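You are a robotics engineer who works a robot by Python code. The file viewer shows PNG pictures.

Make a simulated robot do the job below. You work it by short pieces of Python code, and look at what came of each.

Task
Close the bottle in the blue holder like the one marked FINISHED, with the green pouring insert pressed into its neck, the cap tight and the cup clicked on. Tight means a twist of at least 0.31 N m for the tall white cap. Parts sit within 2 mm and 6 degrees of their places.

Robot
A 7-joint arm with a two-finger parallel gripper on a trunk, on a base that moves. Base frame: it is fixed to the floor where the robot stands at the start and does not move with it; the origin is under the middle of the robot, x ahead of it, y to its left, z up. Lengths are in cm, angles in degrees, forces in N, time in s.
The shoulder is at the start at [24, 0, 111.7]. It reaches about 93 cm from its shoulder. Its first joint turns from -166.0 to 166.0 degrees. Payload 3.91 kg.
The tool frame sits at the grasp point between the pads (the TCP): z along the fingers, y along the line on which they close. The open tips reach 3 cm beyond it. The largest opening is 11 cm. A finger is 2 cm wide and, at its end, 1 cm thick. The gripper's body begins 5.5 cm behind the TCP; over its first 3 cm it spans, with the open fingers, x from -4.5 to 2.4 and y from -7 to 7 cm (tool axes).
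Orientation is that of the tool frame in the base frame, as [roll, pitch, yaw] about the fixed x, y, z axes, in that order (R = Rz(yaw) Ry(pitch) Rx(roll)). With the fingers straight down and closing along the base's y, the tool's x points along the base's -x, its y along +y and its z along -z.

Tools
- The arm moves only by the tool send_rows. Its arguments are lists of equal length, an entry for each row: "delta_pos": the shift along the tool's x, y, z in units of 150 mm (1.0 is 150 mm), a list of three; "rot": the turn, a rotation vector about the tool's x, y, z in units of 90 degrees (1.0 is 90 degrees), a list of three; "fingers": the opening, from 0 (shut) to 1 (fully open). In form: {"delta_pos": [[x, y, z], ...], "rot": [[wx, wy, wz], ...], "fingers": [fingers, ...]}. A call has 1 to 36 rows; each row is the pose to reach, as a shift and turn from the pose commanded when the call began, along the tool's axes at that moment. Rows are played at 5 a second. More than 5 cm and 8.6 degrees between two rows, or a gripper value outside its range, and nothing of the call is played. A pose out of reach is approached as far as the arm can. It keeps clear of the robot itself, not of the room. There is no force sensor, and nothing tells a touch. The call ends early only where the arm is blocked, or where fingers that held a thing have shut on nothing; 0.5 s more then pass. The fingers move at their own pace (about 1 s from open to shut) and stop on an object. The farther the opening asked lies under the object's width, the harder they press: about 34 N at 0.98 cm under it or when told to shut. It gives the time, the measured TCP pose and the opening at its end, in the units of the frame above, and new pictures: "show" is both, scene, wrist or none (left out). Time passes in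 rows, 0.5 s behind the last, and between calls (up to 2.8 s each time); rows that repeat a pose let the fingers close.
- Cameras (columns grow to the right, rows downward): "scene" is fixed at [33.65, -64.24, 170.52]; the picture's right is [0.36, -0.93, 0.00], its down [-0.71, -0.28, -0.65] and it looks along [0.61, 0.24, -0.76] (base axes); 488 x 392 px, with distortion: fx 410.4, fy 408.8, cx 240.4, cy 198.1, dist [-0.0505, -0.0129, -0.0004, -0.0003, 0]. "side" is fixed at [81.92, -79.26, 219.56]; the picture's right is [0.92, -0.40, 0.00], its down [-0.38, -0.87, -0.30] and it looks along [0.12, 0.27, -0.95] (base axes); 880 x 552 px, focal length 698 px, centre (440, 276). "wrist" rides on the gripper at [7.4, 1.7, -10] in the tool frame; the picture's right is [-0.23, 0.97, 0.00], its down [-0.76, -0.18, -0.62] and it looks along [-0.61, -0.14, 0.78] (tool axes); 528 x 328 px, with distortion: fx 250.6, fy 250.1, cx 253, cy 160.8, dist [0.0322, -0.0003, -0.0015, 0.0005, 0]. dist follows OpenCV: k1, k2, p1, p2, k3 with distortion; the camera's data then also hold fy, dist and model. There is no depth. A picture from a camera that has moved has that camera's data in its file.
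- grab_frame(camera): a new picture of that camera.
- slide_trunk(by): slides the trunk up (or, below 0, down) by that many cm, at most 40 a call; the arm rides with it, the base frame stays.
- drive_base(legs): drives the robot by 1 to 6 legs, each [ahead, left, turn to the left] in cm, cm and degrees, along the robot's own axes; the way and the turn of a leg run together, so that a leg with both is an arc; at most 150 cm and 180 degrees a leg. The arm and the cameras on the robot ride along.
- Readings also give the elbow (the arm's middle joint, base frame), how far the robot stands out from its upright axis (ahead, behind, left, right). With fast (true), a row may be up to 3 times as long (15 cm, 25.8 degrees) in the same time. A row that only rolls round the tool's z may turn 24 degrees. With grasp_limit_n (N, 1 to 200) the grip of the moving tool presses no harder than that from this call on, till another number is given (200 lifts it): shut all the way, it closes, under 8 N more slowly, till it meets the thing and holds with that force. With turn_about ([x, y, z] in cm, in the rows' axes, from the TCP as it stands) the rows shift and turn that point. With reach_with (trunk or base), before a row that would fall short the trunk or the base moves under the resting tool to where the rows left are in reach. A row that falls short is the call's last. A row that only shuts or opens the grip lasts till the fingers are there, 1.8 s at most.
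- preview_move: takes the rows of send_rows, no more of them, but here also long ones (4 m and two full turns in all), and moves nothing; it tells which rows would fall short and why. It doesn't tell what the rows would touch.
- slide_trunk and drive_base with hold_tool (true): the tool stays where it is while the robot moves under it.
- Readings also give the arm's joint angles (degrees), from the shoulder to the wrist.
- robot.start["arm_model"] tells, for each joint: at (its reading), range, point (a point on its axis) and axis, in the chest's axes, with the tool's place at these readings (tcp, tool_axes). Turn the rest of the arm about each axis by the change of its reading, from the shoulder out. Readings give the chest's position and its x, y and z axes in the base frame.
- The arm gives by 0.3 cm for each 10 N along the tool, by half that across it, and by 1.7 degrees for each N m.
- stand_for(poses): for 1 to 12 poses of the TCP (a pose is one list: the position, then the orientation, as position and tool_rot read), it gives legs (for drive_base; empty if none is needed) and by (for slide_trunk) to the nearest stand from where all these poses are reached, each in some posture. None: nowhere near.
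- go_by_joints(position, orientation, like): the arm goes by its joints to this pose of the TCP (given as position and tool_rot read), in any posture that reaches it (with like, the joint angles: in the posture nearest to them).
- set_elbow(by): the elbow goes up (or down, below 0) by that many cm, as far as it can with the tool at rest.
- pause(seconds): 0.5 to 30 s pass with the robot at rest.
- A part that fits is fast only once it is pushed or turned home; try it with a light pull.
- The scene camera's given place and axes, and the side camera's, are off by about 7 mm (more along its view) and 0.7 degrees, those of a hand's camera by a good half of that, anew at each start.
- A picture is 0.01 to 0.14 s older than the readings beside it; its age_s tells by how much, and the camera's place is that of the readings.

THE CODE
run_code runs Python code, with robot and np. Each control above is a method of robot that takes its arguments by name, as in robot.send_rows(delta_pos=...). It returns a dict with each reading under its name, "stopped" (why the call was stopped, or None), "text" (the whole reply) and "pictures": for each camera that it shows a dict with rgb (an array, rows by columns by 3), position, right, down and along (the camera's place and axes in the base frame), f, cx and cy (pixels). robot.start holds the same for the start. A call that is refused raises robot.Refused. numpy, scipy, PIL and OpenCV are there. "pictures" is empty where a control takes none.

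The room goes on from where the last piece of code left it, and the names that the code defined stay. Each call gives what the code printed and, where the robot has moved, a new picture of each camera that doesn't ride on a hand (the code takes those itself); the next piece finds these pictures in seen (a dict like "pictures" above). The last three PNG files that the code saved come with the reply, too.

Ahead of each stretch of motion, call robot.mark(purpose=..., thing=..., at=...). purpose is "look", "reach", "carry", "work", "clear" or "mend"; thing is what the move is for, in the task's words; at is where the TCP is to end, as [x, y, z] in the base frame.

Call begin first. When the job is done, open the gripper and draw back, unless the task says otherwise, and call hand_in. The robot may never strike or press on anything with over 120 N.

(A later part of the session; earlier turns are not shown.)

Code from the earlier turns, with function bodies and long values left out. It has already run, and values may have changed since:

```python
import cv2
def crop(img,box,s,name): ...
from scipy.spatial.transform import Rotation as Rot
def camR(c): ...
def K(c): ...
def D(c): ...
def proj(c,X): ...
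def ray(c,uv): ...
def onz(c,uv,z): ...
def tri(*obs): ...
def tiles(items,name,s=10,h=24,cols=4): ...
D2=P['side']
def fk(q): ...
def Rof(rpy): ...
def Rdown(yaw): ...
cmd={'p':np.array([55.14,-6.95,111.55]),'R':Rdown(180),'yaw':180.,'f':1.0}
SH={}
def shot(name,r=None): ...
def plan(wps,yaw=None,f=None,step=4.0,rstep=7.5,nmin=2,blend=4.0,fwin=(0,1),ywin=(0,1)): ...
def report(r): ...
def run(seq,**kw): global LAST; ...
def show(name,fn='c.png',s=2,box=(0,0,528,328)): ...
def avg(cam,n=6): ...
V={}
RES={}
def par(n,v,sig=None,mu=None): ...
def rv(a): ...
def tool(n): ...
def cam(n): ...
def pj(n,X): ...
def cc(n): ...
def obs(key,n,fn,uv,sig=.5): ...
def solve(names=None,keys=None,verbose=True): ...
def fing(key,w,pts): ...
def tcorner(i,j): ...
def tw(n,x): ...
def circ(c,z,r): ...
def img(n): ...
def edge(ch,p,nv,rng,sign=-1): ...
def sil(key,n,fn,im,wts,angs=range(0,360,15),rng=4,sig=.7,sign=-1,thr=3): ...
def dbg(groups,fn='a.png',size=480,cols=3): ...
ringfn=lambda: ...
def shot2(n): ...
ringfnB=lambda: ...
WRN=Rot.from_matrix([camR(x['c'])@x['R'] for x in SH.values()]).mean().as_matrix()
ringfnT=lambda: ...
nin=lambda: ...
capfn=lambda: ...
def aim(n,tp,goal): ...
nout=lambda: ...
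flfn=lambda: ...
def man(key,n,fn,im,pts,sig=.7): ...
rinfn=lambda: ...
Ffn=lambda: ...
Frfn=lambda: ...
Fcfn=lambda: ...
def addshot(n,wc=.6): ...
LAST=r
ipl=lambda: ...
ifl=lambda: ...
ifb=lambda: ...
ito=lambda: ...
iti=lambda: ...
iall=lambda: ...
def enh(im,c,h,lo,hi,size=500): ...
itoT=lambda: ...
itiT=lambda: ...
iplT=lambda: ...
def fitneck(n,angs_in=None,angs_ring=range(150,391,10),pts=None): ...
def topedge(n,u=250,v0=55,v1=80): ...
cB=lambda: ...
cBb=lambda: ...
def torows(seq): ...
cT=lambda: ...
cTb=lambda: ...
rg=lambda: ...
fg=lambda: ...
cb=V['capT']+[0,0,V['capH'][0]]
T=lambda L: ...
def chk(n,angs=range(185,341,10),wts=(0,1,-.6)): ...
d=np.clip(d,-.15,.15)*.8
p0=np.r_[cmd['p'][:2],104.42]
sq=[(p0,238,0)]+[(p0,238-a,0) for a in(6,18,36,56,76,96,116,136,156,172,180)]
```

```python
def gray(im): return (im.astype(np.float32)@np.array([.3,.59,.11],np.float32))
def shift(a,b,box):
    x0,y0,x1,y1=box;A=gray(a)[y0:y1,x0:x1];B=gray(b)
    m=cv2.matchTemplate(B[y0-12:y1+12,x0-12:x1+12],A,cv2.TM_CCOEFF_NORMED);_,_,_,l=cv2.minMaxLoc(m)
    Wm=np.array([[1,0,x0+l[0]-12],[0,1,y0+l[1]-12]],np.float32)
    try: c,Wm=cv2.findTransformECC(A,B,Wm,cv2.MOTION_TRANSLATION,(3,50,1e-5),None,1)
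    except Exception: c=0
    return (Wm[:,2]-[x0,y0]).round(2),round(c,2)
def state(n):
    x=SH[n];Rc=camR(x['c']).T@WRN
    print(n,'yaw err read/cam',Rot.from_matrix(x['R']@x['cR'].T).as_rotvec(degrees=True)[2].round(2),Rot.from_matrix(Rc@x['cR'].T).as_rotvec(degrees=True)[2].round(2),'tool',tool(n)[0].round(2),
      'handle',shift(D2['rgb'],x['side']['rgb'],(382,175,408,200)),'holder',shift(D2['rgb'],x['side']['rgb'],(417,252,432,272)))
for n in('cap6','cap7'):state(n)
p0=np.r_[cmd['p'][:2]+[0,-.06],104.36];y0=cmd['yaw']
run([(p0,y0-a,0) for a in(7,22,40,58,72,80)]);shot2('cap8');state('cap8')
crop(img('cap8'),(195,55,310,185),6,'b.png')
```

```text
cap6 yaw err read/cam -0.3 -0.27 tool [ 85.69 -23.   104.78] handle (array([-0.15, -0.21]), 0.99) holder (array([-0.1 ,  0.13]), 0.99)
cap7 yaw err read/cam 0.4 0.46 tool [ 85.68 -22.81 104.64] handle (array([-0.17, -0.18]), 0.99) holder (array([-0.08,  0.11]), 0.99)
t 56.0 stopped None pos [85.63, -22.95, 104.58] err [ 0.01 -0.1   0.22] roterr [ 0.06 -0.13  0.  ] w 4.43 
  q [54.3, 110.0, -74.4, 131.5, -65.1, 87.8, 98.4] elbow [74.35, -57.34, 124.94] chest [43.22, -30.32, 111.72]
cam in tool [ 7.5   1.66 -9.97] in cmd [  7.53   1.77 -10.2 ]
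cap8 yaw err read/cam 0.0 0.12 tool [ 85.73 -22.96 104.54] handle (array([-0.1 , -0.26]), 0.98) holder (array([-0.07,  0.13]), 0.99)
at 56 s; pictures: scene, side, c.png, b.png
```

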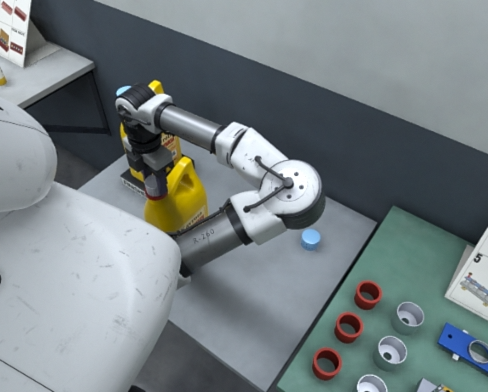

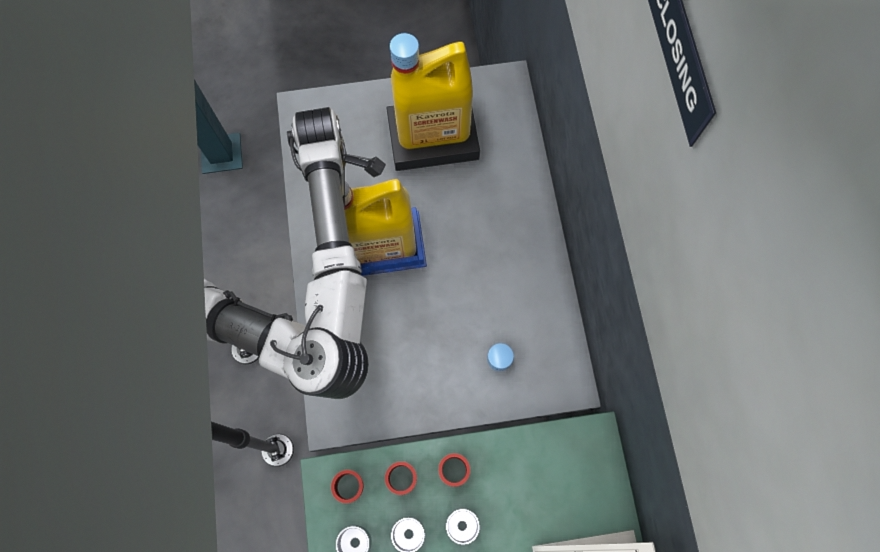

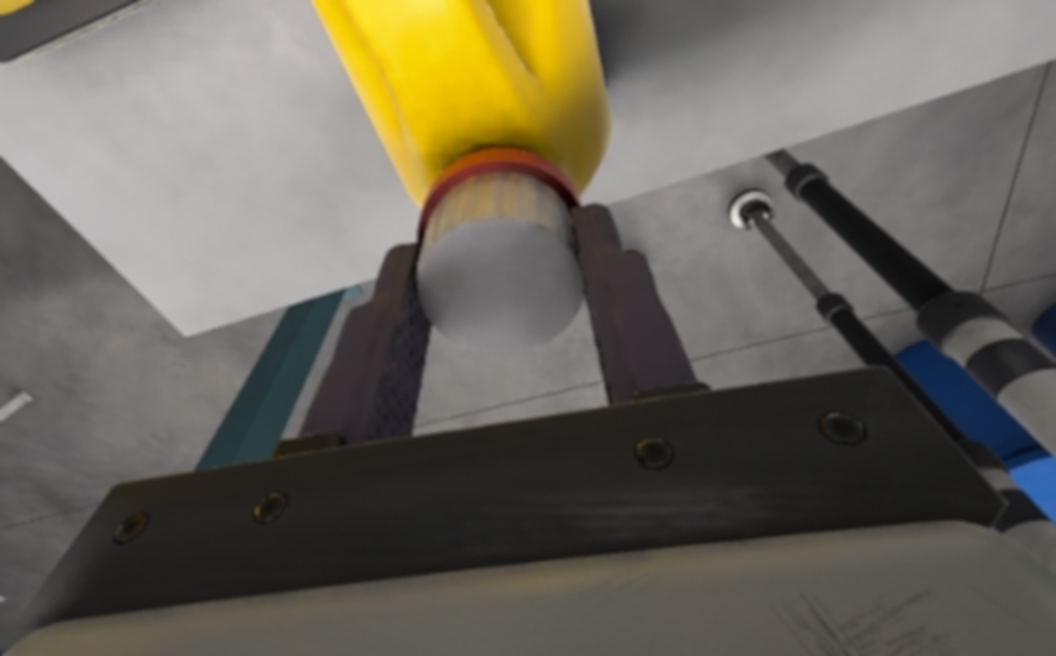

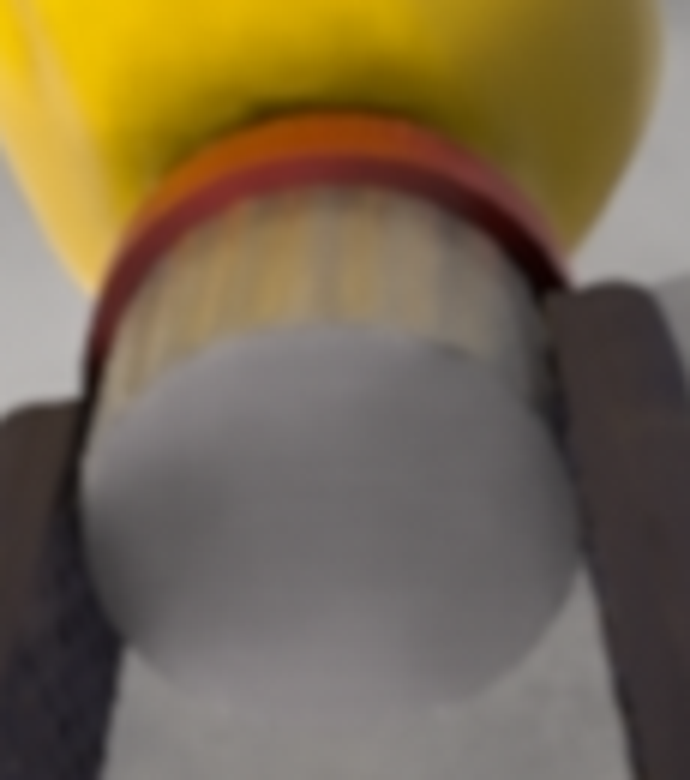

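```python
def yerr(n):
    x=SH[n];Rc=camR(x['c']).T@WRN
    return np.mean([Rot.from_matrix(R@x['cR'].T).as_rotvec(degrees=True)[2] for R in(x['R'],Rc)])
for n in('cap9','cap10'):
    p0=cmd['p'].copy();y0=cmd['yaw']
    run([(p0,y0-a,0) for a in(8,19,29,34)]);shot2(n);state(n)
    if yerr(n)>.7: break
crop(img(n),(195,55,310,185),6,'b.png')
```

```text
t 57.3 stopped None pos [85.6, -22.98, 104.55] err [-0.02 -0.13  0.19] roterr [-0.03 -0.14  0.3 ] w 4.43 
  q [53.8, 108.3, -73.7, 131.5, -65.9, 89.5, 133.1] elbow [74.64, -57.32, 123.86] chest [43.17, -30.41, 111.72]
cam in tool [  7.41   1.58 -10.  ] in cmd [  7.5    1.65 -10.2 ]
cap9 yaw err read/cam 0.3 0.27 tool [ 85.69 -22.97 104.52] handle (array([-0.15, -0.2 ]), 0.99) holder (array([-0.09,  0.14]), 0.99)
t 58.4 stopped None pos [85.59, -22.97, 104.61] err [-0.03 -0.12  0.25] roterr [ 0.  -0.   0.3] w 4.43 
  q [55.4, 114.0, -76.0, 131.6, -63.1, 84.1, 164.6] elbow [73.48, -57.01, 127.09] chest [43.22, -30.51, 111.71]
cam in tool [ 7.37  1.58 -9.95] in cmd [  7.5    1.57 -10.2 ]
cap10 yaw err read/cam 0.3 0.23 tool [ 85.68 -22.99 104.55] handle (array([-0.17, -0.22]), 0.99) holder (array([-0.08,  0.13]), 0.99)
at 58 s; pictures: scene, side, c.png, b.png
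```

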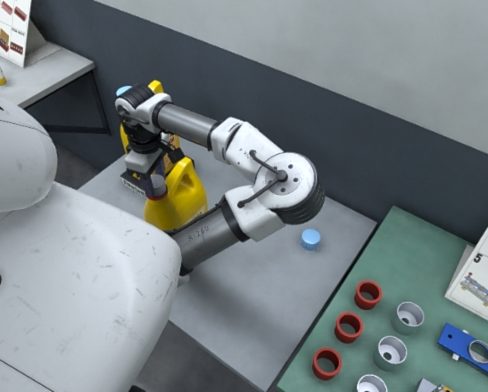

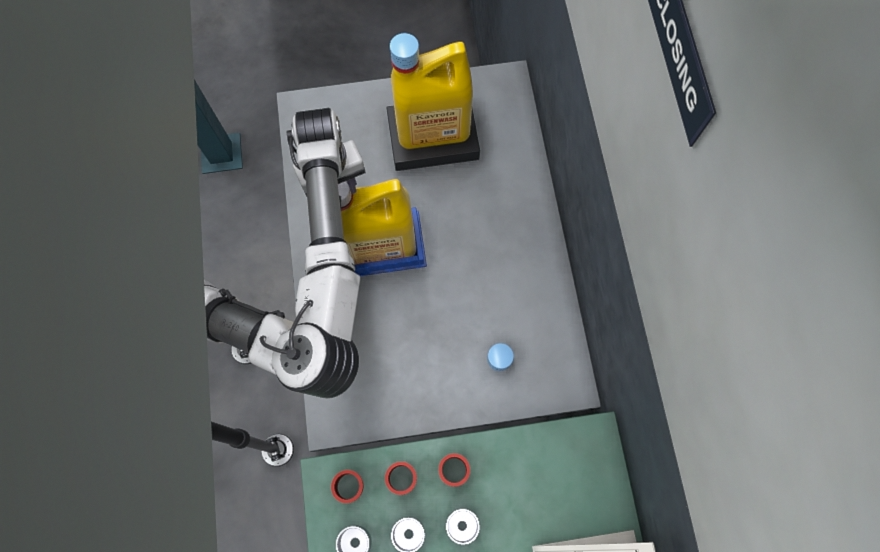

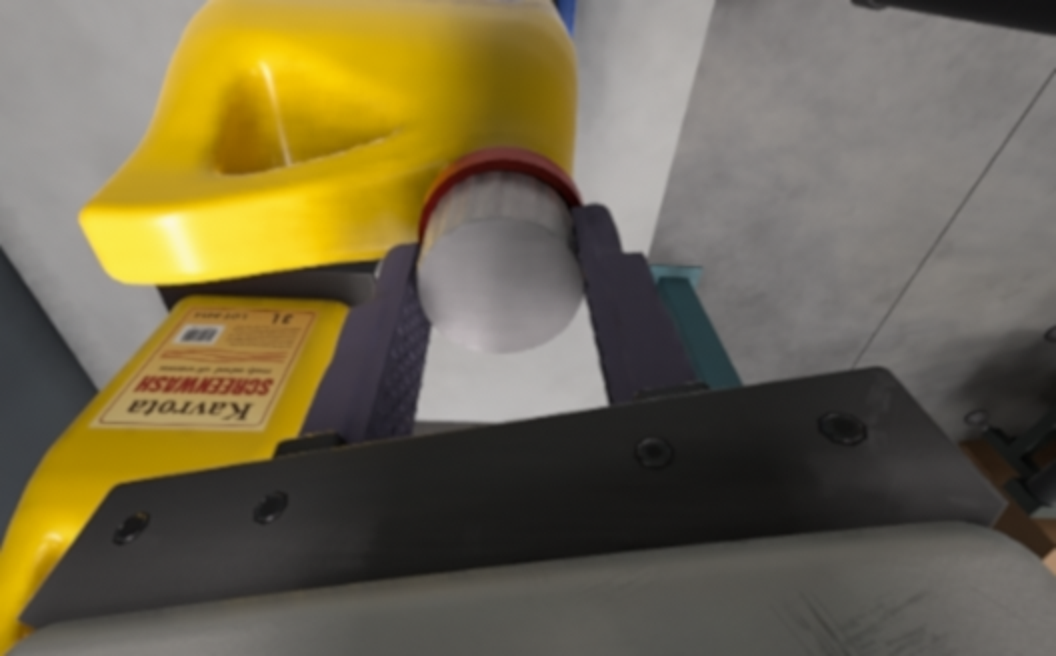

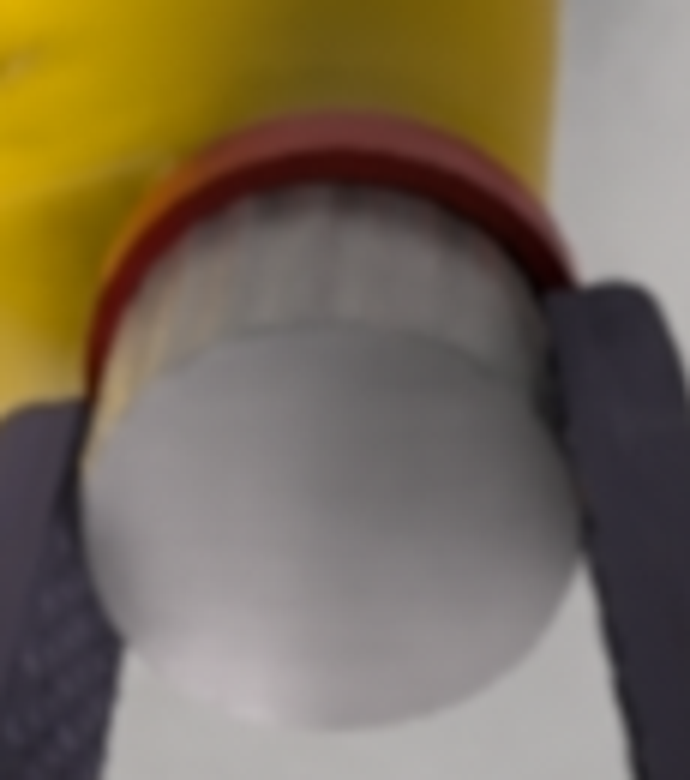

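```python
p0=cmd['p'].copy();y0=cmd['yaw']
run([(np.r_[p0[:2],z],y0,0) for z in(104.6,104.78)]);shot2('cap11');state('cap11')
print(shift(img('cap10'),img('cap11'),(225,62,280,80)),shift(img('cap10'),img('cap11'),(35,95,110,145)))
tiles([(img('cap10'),(250,115)),(img('cap11'),(250,115))],'b.png',s=6,h=55,cols=2)
```

```text
t 58.9 stopped None pos [85.59, -22.97, 104.61] err [-0.03 -0.12 -0.17] roterr [ 0.  -0.   0.2] w 4.43 
  q [55.5, 114.1, -75.9, 131.7, -63.0, 84.0, 164.6] elbow [73.2, -56.79, 127.13] chest [43.24, -30.42, 111.68]
cam in tool [ 7.37  1.58 -9.95] in cmd [ 7.5   1.58 -9.78]
cap11 yaw err read/cam 0.2 0.19 tool [ 85.68 -22.99 104.55] handle (array([-0.15, -0.22]), 0.99) holder (array([-0.09,  0.14]), 0.99)
(array([ 0.07, -0.02]), 1.0) (array([0.22, 0.32]), 1.0)
at 59 s; pictures: scene, side, c.png, b.png
```

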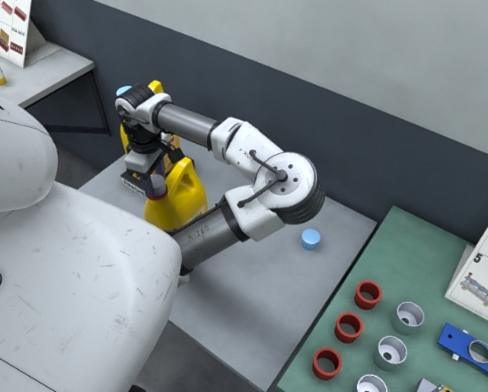

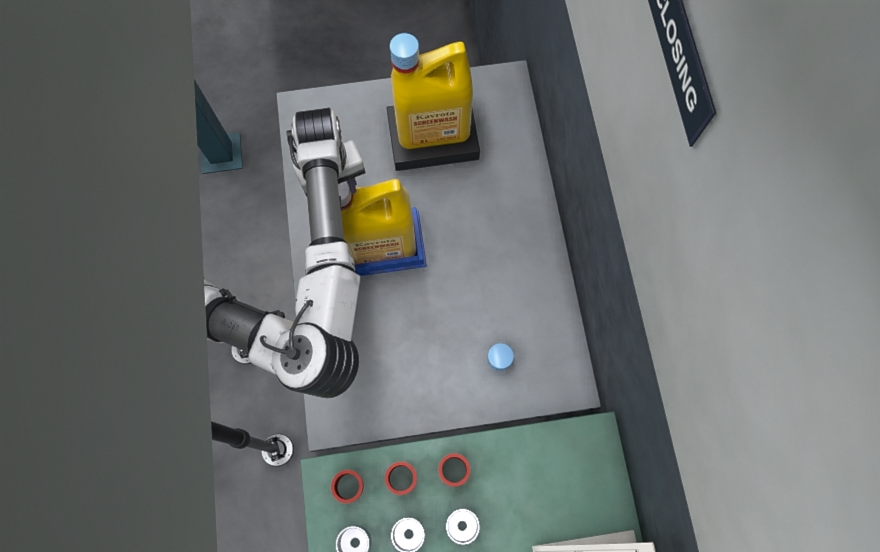

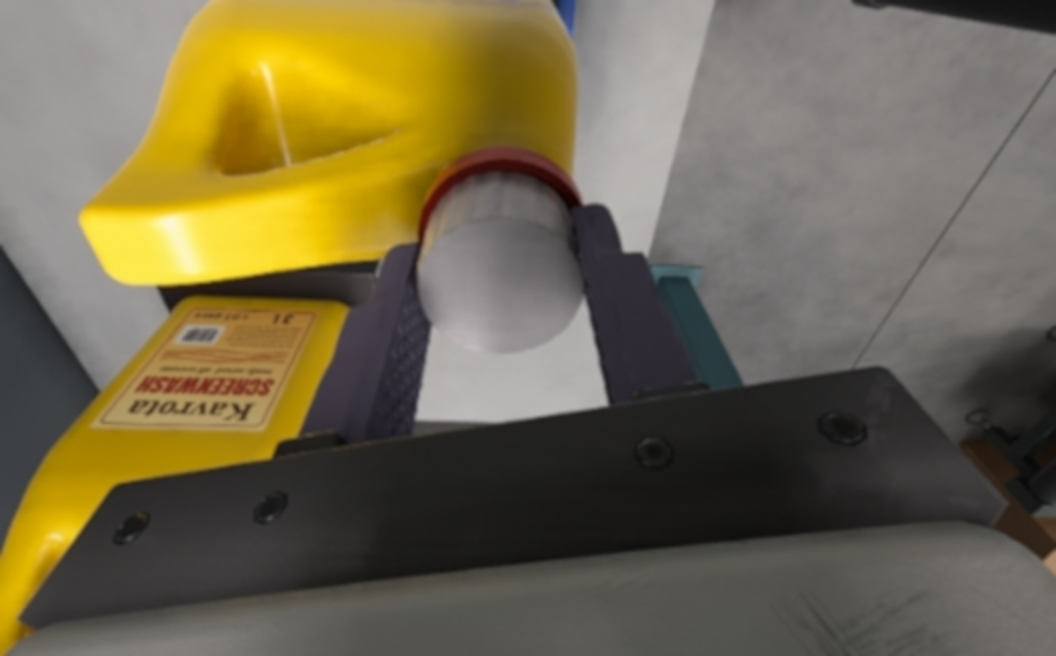

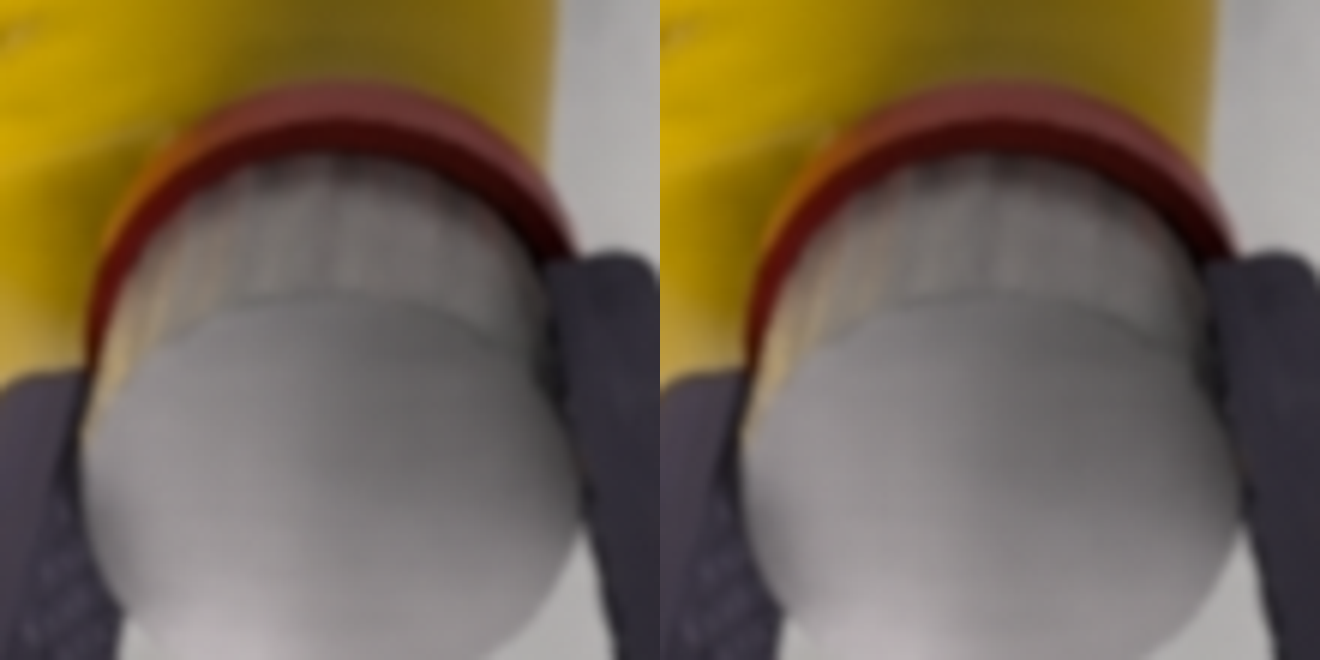

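```python
robot.mark(purpose='work',thing='tall white cap',at=[85.66,-22.98,104.6])
p0=np.r_[cmd['p'][:2],104.55];y0=cmd['yaw'];f=6.0/11
run([(p0,y0,0),(p0,y0,f)]);shot2('cap12');state('cap12')
print('relax',shift(img('cap11'),img('cap12'),(35,95,110,145)),shift(img('cap11'),img('cap12'),(60,160,150,215)))
run([(p0,y0+a,f) for a in(8,26,49,72,95,118,141,164,187,210,233,256,278,293,300)]);shot2('cap13');state('cap13')
crop(img('cap13'),(195,55,310,185),6,'b.png');print(chk('cap13'))
```

```text
t 59.8 stopped None pos [85.59, -22.9, 104.51] err [-0.03 -0.05 -0.04] roterr [ 0.  -0.   0.3] w 6.03 
  q [55.5, 114.1, -75.9, 131.8, -63.0, 83.9, 164.7] elbow [73.2, -56.79, 127.13] chest [43.2, -30.41, 111.7]
cam in tool [  7.34   1.77 -10.1 ] in cmd [  7.4    1.76 -10.06]
cap12 yaw err read/cam 0.3 0.32 tool [ 85.56 -22.91 104.54] handle (array([-0.15, -0.2 ]), 0.99) holder (array([-0.09,  0.16]), 0.99)
relax (array([-3.17, -0.8 ]), 1.0) (array([-1.87, -0.07]), 0.72)
t 63.4 stopped None pos [85.65, -23.01, 104.55] err [ 0.03 -0.16  0.  ] roterr [ 0.09  0.05 -0.  ] w 6.03 
  q [51.1, 100.2, -70.6, 131.5, -69.4, 97.3, -129.5] elbow [76.42, -57.31, 119.02] chest [43.2, -30.41, 111.63]
cam in tool [  7.34   1.85 -10.04] in cmd [  7.39   1.68 -10.04]
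cap13 yaw err read/cam -0.0 0.02 tool [ 85.61 -22.94 104.55] handle (array([-0.15, -0.22]), 0.99) holder (array([-0.09,  0.12]), 0.99)
neck [ 85.54 -22.9 ] rms 1.5 part [ 85.64 -22.92 100.61]
[-0.09937975  0.02150244]
at 63 s; pictures: scene, side, c.png, b.png
```

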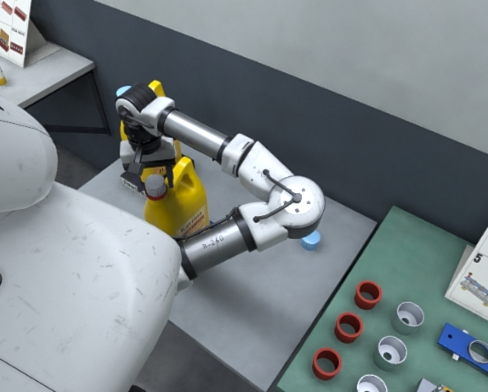

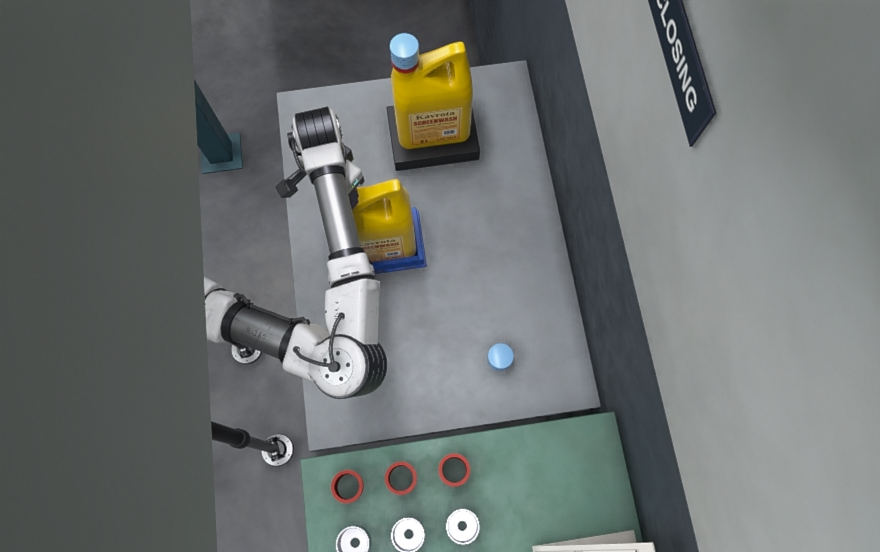

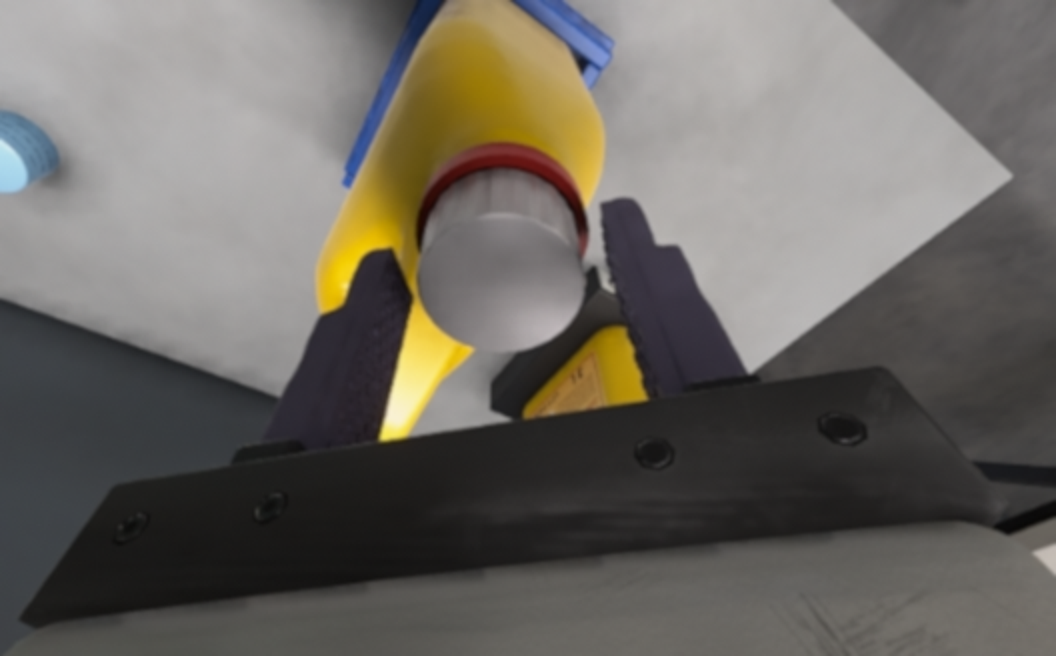

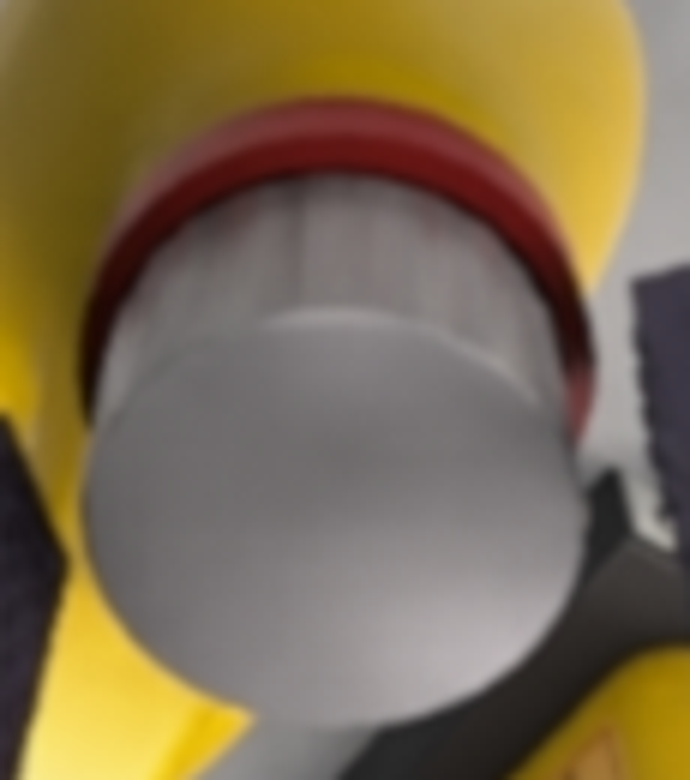

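```python
p0=cmd['p']+[-.06,-.02,0];y0=cmd['yaw']
p1=p0+[0,0,-.1]
run([(p0,y0,6/11),(p0,y0,0),(p1,y0-6,0)]+[(p1,y0-a,0) for a in(18,32,44,50)]);shot2('t0');state('t0');n='t0'
for i in range(1,6):
    if yerr(n)>.6 or LAST['stopped']: break
    y0=cmd['yaw'];n=f't{i}'
    run([(p1,y0-a,0) for a in(7,20,33,43,48)]);shot2(n);state(n)
crop(img(n),(195,55,310,185),6,'b.png');print(cmd['yaw'])
```

```text
t 66.2 stopped None pos [85.43, -22.88, 104.36] err [-0.13 -0.01 -0.09] roterr [ 0.09 -0.03 -0.2 ] w 4.48 
  q [53.7, 107.9, -73.9, 131.9, -66.1, 89.4, -82.2] elbow [74.74, -57.35, 123.71] chest [43.2, -30.38, 111.72]
cam in tool [ 7.19  1.72 -9.99] in cmd [ 7.3   1.67 -9.9 ]
t0 yaw err read/cam -0.2 -0.16 tool [ 85.52 -22.91 104.33] handle (array([-0.18, -0.17]), 0.99) holder (array([-0.08,  0.12]), 0.99)
t 67.5 stopped None pos [85.46, -23.09, 104.38] err [-0.1  -0.22 -0.07] roterr [ 0.09  0.04 -0.1 ] w 4.48 
  q [54.4, 109.7, -74.5, 131.9, -65.2, 87.7, -35.1] elbow [73.98, -57.34, 124.71] chest [43.2, -30.39, 111.65]
cam in tool [ 7.42  1.88 -9.96] in cmd [ 7.23  1.72 -9.9 ]
t1 yaw err read/cam -0.1 -0.12 tool [ 85.53 -23.01 104.33] handle (array([-0.33, -0.01]), 0.98) holder (array([-0.1 ,  0.13]), 0.99)
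t 68.9 stopped None pos [85.66, -23.06, 104.23] err [ 0.1  -0.19 -0.22] roterr [-0.05  0.13  1.2 ] w 4.44 
  q [53.9, 108.2, -74.2, 131.8, -65.9, 89.0, 12.2] elbow [74.79, -57.36, 123.95] chest [43.21, -30.42, 111.71]
cam in tool [  7.39   1.62 -10.21] in cmd [ 7.32  1.66 -9.97]
t2 yaw err read/cam 1.2 1.04 tool [ 85.62 -22.99 104.32] handle (array([-0.13,  0.35]), 0.98) holder (array([-0.07,  0.15]), 0.99)
64
at 69 s; pictures: scene, side, c.png, b.png
```

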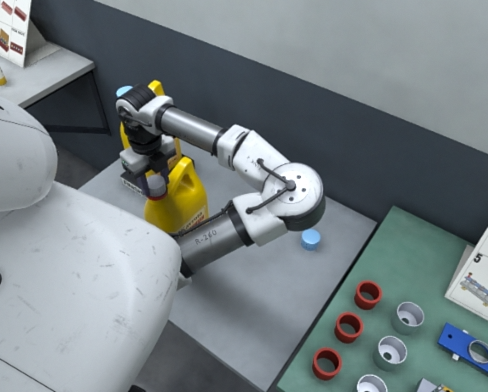

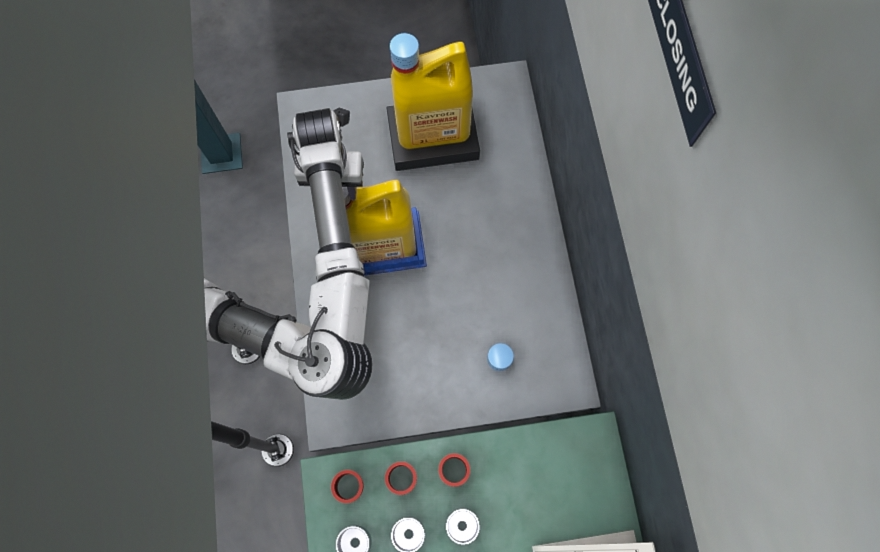

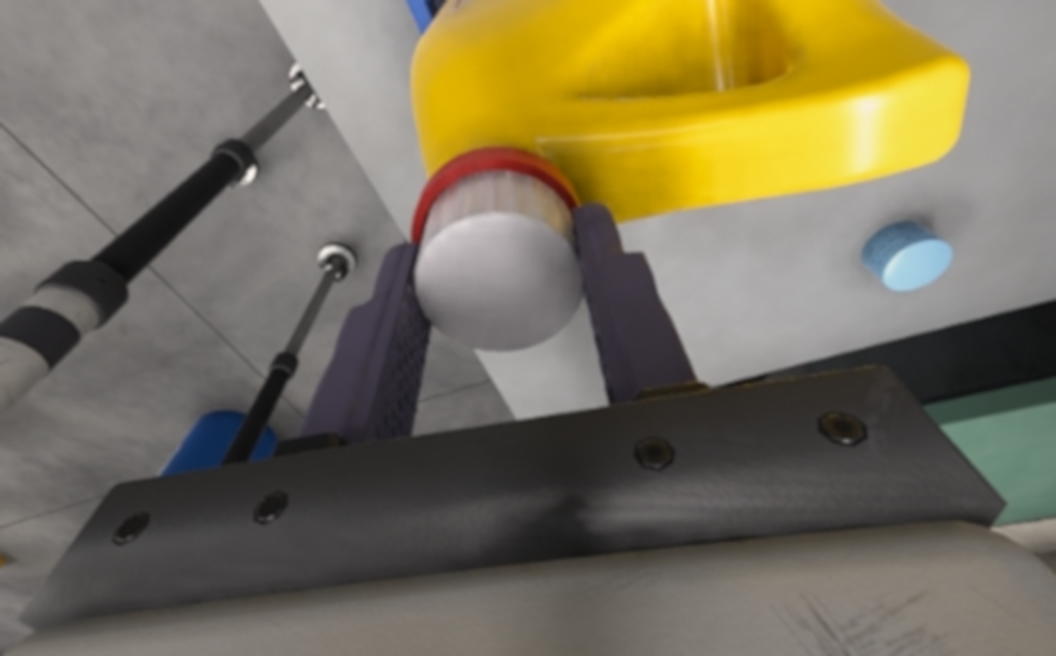

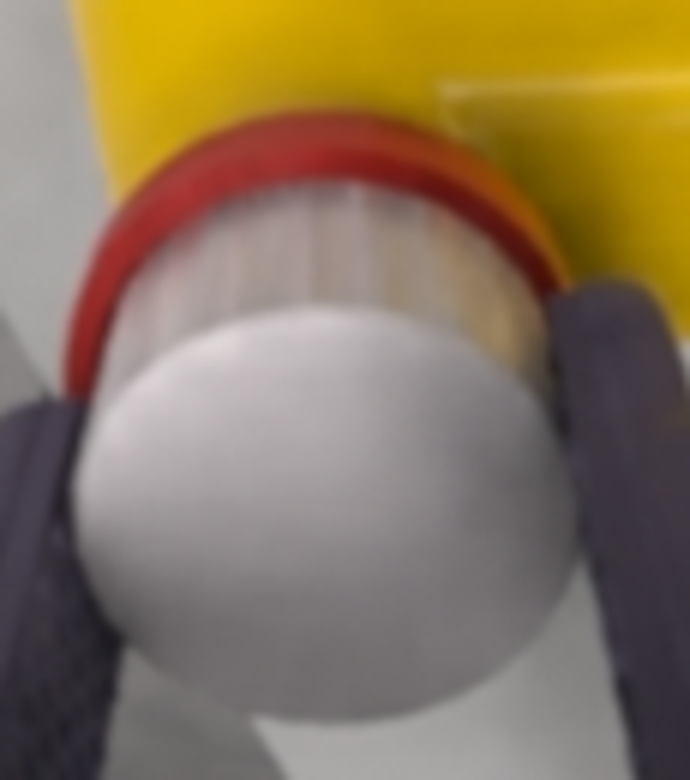

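```python
p1=np.r_[cmd['p'][:2]+[.03,-.03],104.3];y0=cmd['yaw']
run([(p1,y0-a,0) for a in(3,7,11,13)]);shot2('t3');state('t3')
tiles([(img('t2'),(250,115)),(img('t3'),(250,115))],'b.png',s=6,h=55,cols=2)
```

```text
t 70.2 stopped None pos [85.57, -22.99, 104.27] err [-0.02 -0.09 -0.03] roterr [0.05 0.22 1.3 ] w 4.5 
  q [53.5, 106.6, -73.5, 131.7, -66.6, 90.8, 25.6] elbow [74.97, -57.65, 122.9] chest [43.19, -30.41, 111.64]
cam in tool [  7.29   1.89 -10.06] in cmd [  7.26   1.8  -10.01]
t3 yaw err read/cam 1.3 1.27 tool [ 85.63 -23.09 104.28] handle (array([-0.09,  0.32]), 0.98) holder (array([-0.07,  0.14]), 0.99)
at 70 s; pictures: scene, side, c.png, b.png
```

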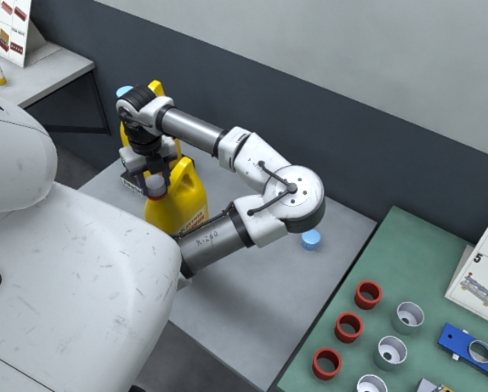

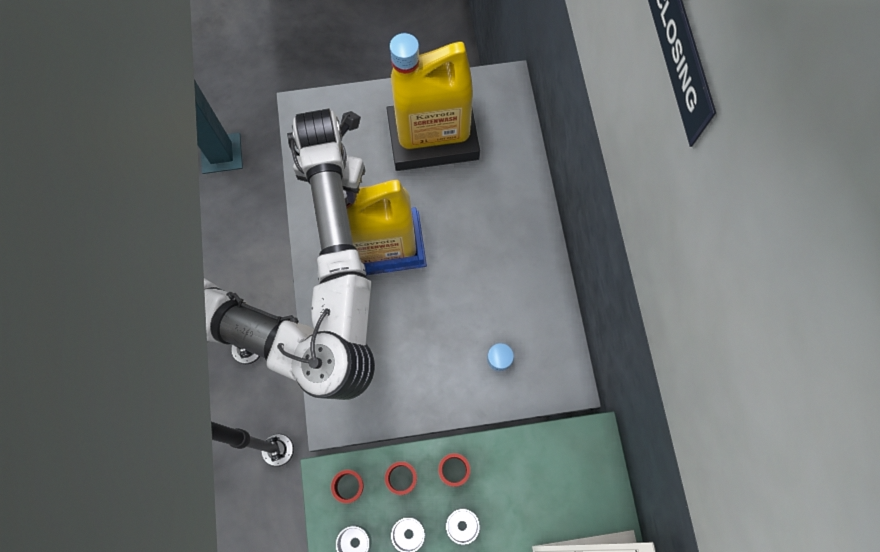

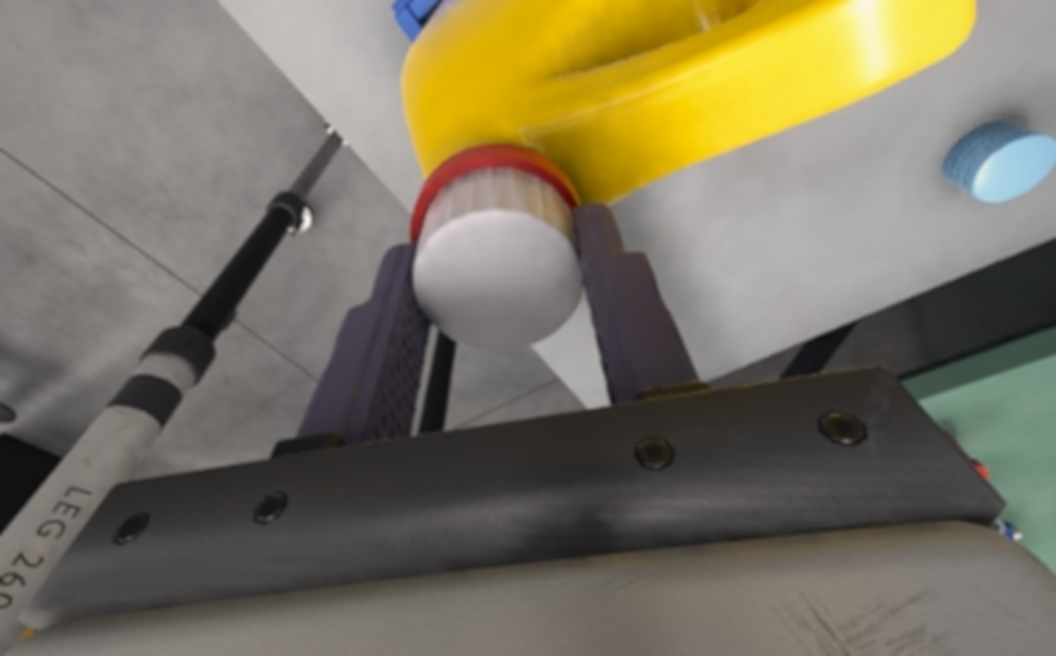

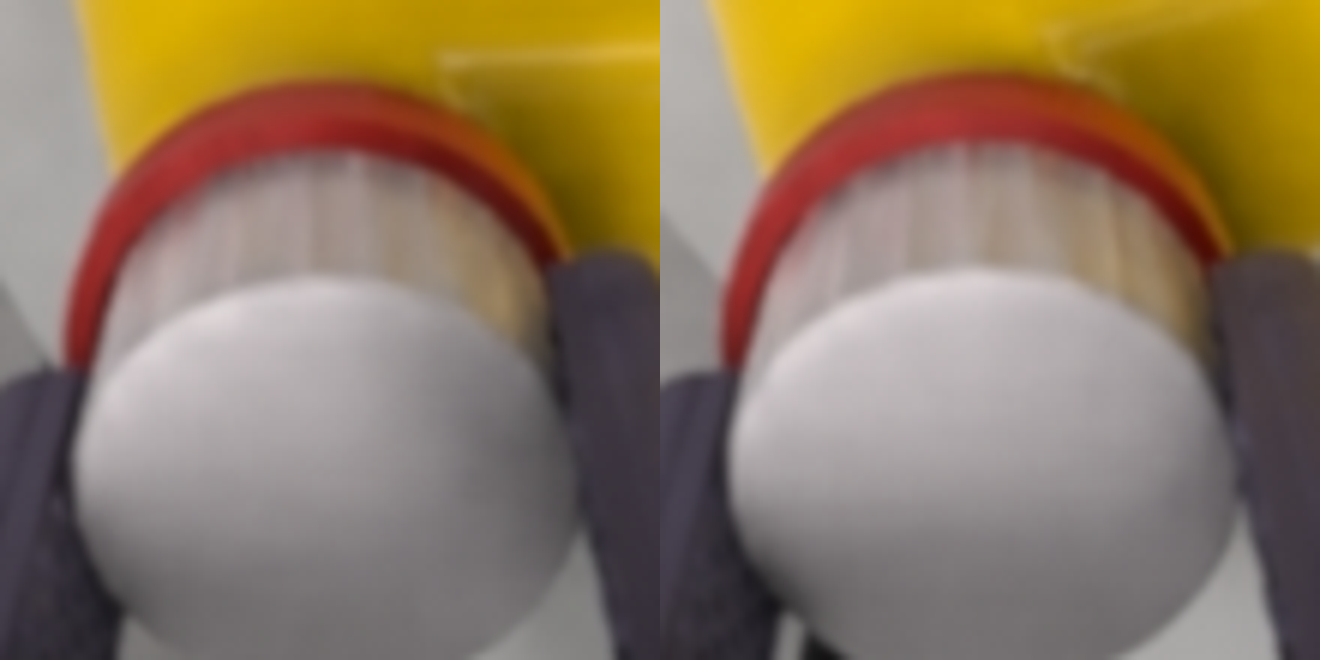

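```python
p0=cmd['p'].copy();y0=cmd['yaw']
robot.mark(purpose='clear',thing='tall white cap',at=p0.round(2).tolist())
run([(p0,y0,6.2/11)],grasp_limit_n=34);shot2('t4');state('t4')
robot.mark(purpose='reach',thing='cup',at=[104.3,-58.7,76.5])
sq=plan([[p0[0],p0[1],113],[102,-55,108],[104.25,-58.65,88],[104.25,-58.65,80.5]],yaw=160,f=7.4/11,blend=14,ywin=(.06,.95))
print([tuple(p.round(1).tolist()) for p,_,_ in sq][:8])
print(len(sq),robot.preview_move(**torows(sq))['text'])
run(sq);shot2('cup1')
crop(img('cup1'),(190,40,310,160),8,'b.png')
SC=avg('scene');DC=avg('side')
tiles([(SC,(156,188)),(DC,(339,195))],'a.png',s=14,h=20,cols=2)
```

```text
t 70.9 stopped None pos [85.51, -22.86, 104.26] err [-0.08  0.04 -0.04] roterr [0.05 0.22 0.4 ] w 6.18 
  q [53.5, 106.7, -73.7, 131.8, -66.6, 90.6, 26.6] elbow [74.92, -57.67, 123.02] chest [43.2, -30.41, 111.64]
cam in tool [ 7.29  1.89 -9.98] in cmd [ 7.3   1.79 -9.92]
t4 yaw err read/cam 0.4 0.27 tool [ 85.57 -22.95 104.22] handle (array([-0.05,  0.32]), 0.98) holder (array([-0.09,  0.13]), 0.99)
[(85.6, -22.9, 104.7), (85.6, -22.9, 105.9), (85.6, -22.9, 107.9), (86.0, -23.7, 110.5), (87.6, -26.8, 111.5), (89.3, -30.3, 111.6), (91.1, -33.7, 111.3), (92.9, -37.2, 110.8)]
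22 every row is in reach
t 75.7 stopped None pos [104.21, -58.68, 80.44] err [-0.04 -0.03 -0.06] roterr [0.23 0.34 0.1 ] w 7.41 
  q [66.7, 82.9, -97.8, 81.5, -95.8, 81.5, -147.3] elbow [68.96, -63.18, 106.7] chest [43.21, -30.41, 111.67]
cam in tool [  7.32   1.74 -10.11] in cmd [  7.28   1.67 -10.1 ]
at 76 s; pictures: scene, side, c.png, b.png, a.png
```

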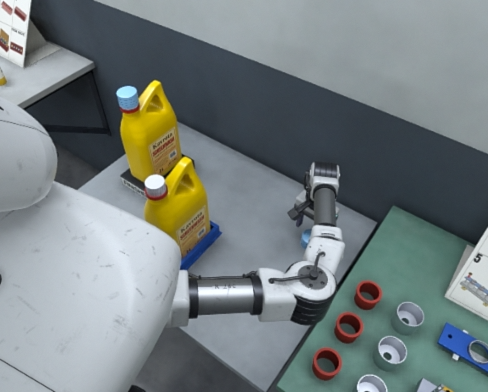

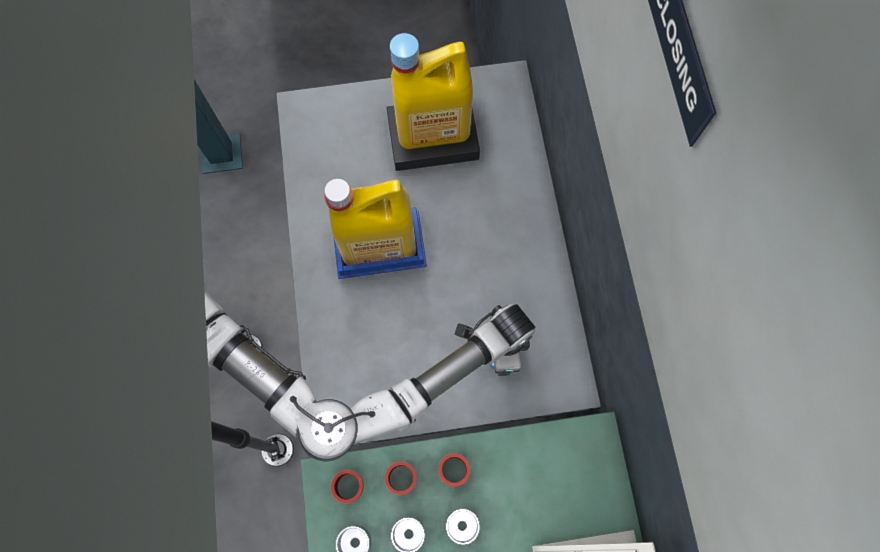

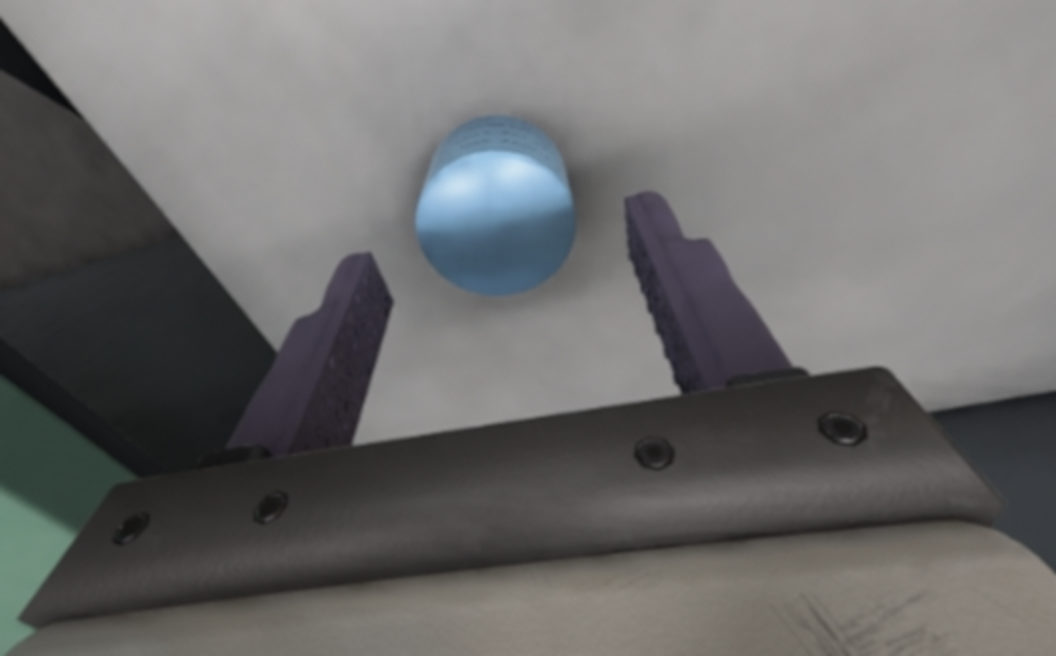

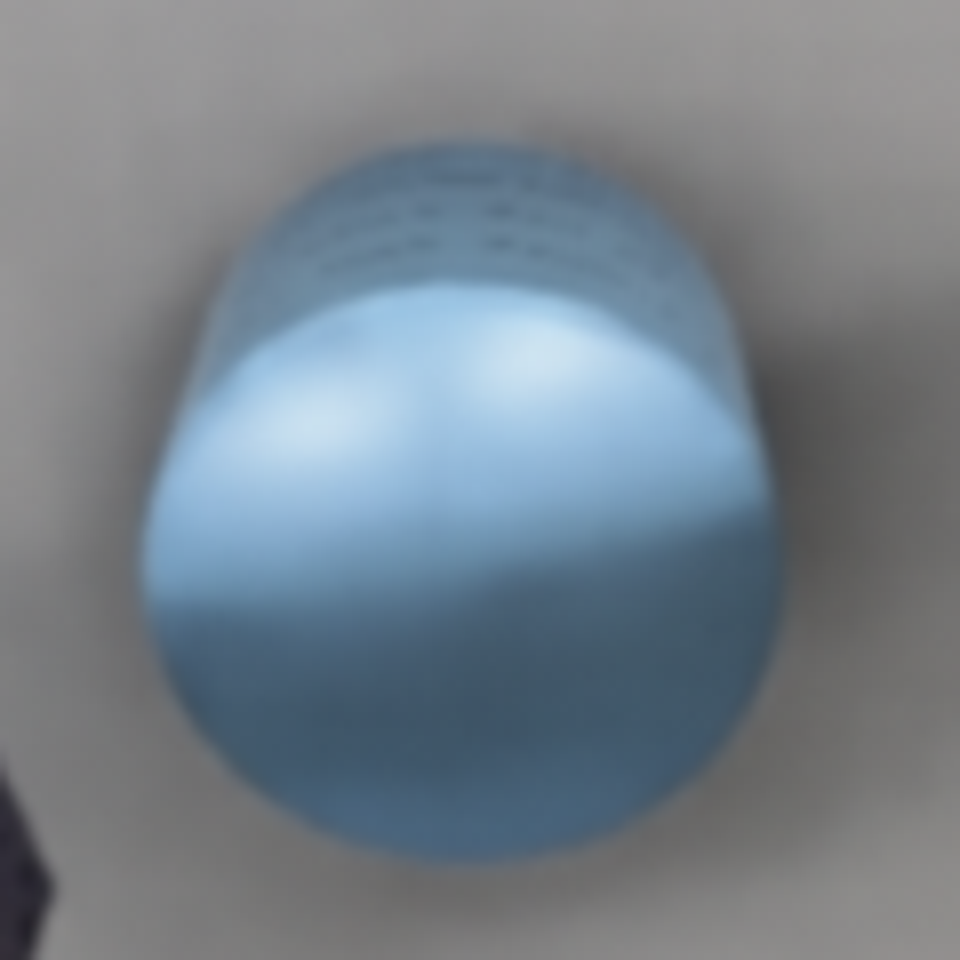

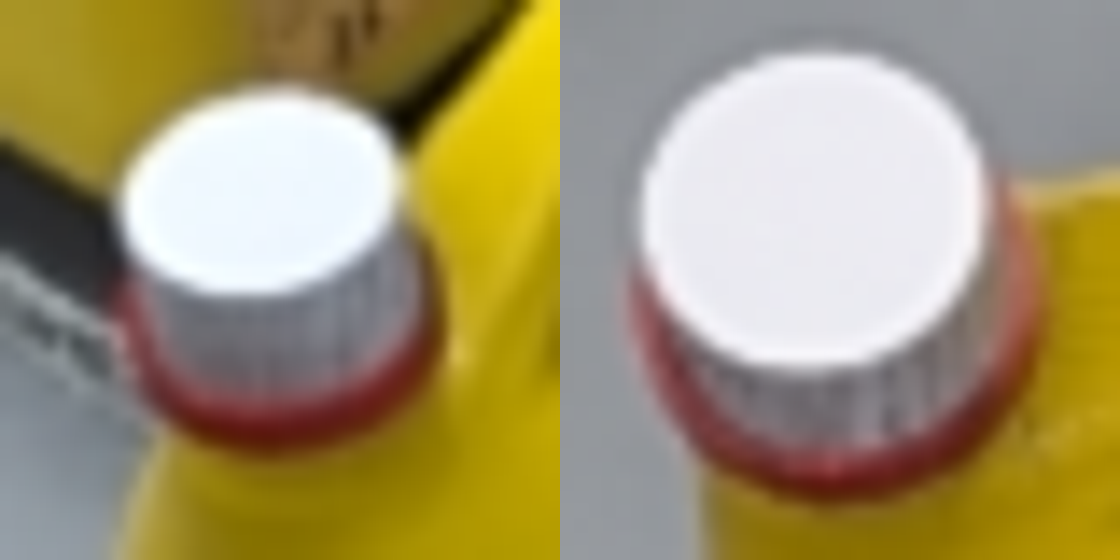

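```python
T=lambda L:[(190+x/8,40+y/8) for x,y in L]
par('cup',[104.29,-58.66,75.74],[1,1,.15]);par('cupr',2.66,.05);par('cupb',2.66,.06)
uT=lambda:circ(V['cup'],V['cup'][2],V['cupr'][0]);uB=lambda:circ(V['cup'],V['tz'][0],V['cupb'][0])
man('uT','cup1',uT,img('cup1'),T([(460,282),(300,322),(620,320),(140,570),(784,570),(460,868),(240,785),(690,782),(720,405),(200,405)]))
man('uB','cup1',uB,img('cup1'),T([(470,138),(330,178),(620,180),(700,255)]),1.)
solve(['cup','cupr','cupb'],['uT','uB']);p,R=tool('cup1');print(p)
par('capN',[85.65,-23,103.3]);cN=lambda:circ(V['capN'],V['capN'][2],V['capr'][0])
for it in range(2):
    sil('cNs','scene',cN,SC,[0,0,1],rng=2.5);sil('cNd','side',cN,DC,[0,0,1],rng=2.5);solve(['capN'],['cNs','cNd'],verbose=it)
dbg([['uT','uB'],'cNs','cNd'])
tgt=cmd['p']+np.r_[V['cup'][:2],V['tz'][0]+4.3]-p;print(tgt)
assert np.linalg.norm(tgt[:2]-cmd['p'][:2])<.7
robot.mark(purpose='reach',thing='cup',at=tgt.round(2).tolist())
run(plan([tgt],step=1.4,f=6.9/11)+[(tgt,160,0.)]);shot2('cup2')
crop(img('cup2'),(185,65,315,195),7,'b.png');print(tool('cup2')[0])
```

```text
cup [104.3  -58.95  75.65] +- [0.05 0.04 0.11]
cupr [2.64] +- [0.02]
cupb [2.64] +- [0.05]
{'uT': 0.3, 'uB': 0.4}
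[104.22928477 -58.6810801   80.4825097 ]
capN [ 85.65 -22.9  103.25] +- [0.04 0.06 0.09]
{'cNs': 0.3, 'cNd': 0.1}
[104.31684347 -58.91405765  76.30347691]
t 77.8 stopped None pos [104.24, -58.94, 76.27] err [-0.08 -0.03 -0.03] roterr [0.14 0.38 0.1 ] w 5.26 
  q [65.6, 79.9, -100.3, 78.2, -97.8, 78.3, -148.8] elbow [69.31, -62.5, 104.75] chest [43.2, -30.41, 111.67]
cam in tool [  7.15   1.76 -10.12] in cmd [  7.15   1.7  -10.14]
[104.35540028 -58.95580696  76.31596723]
at 78 s; pictures: scene, side, a.png, c.png, b.png
```

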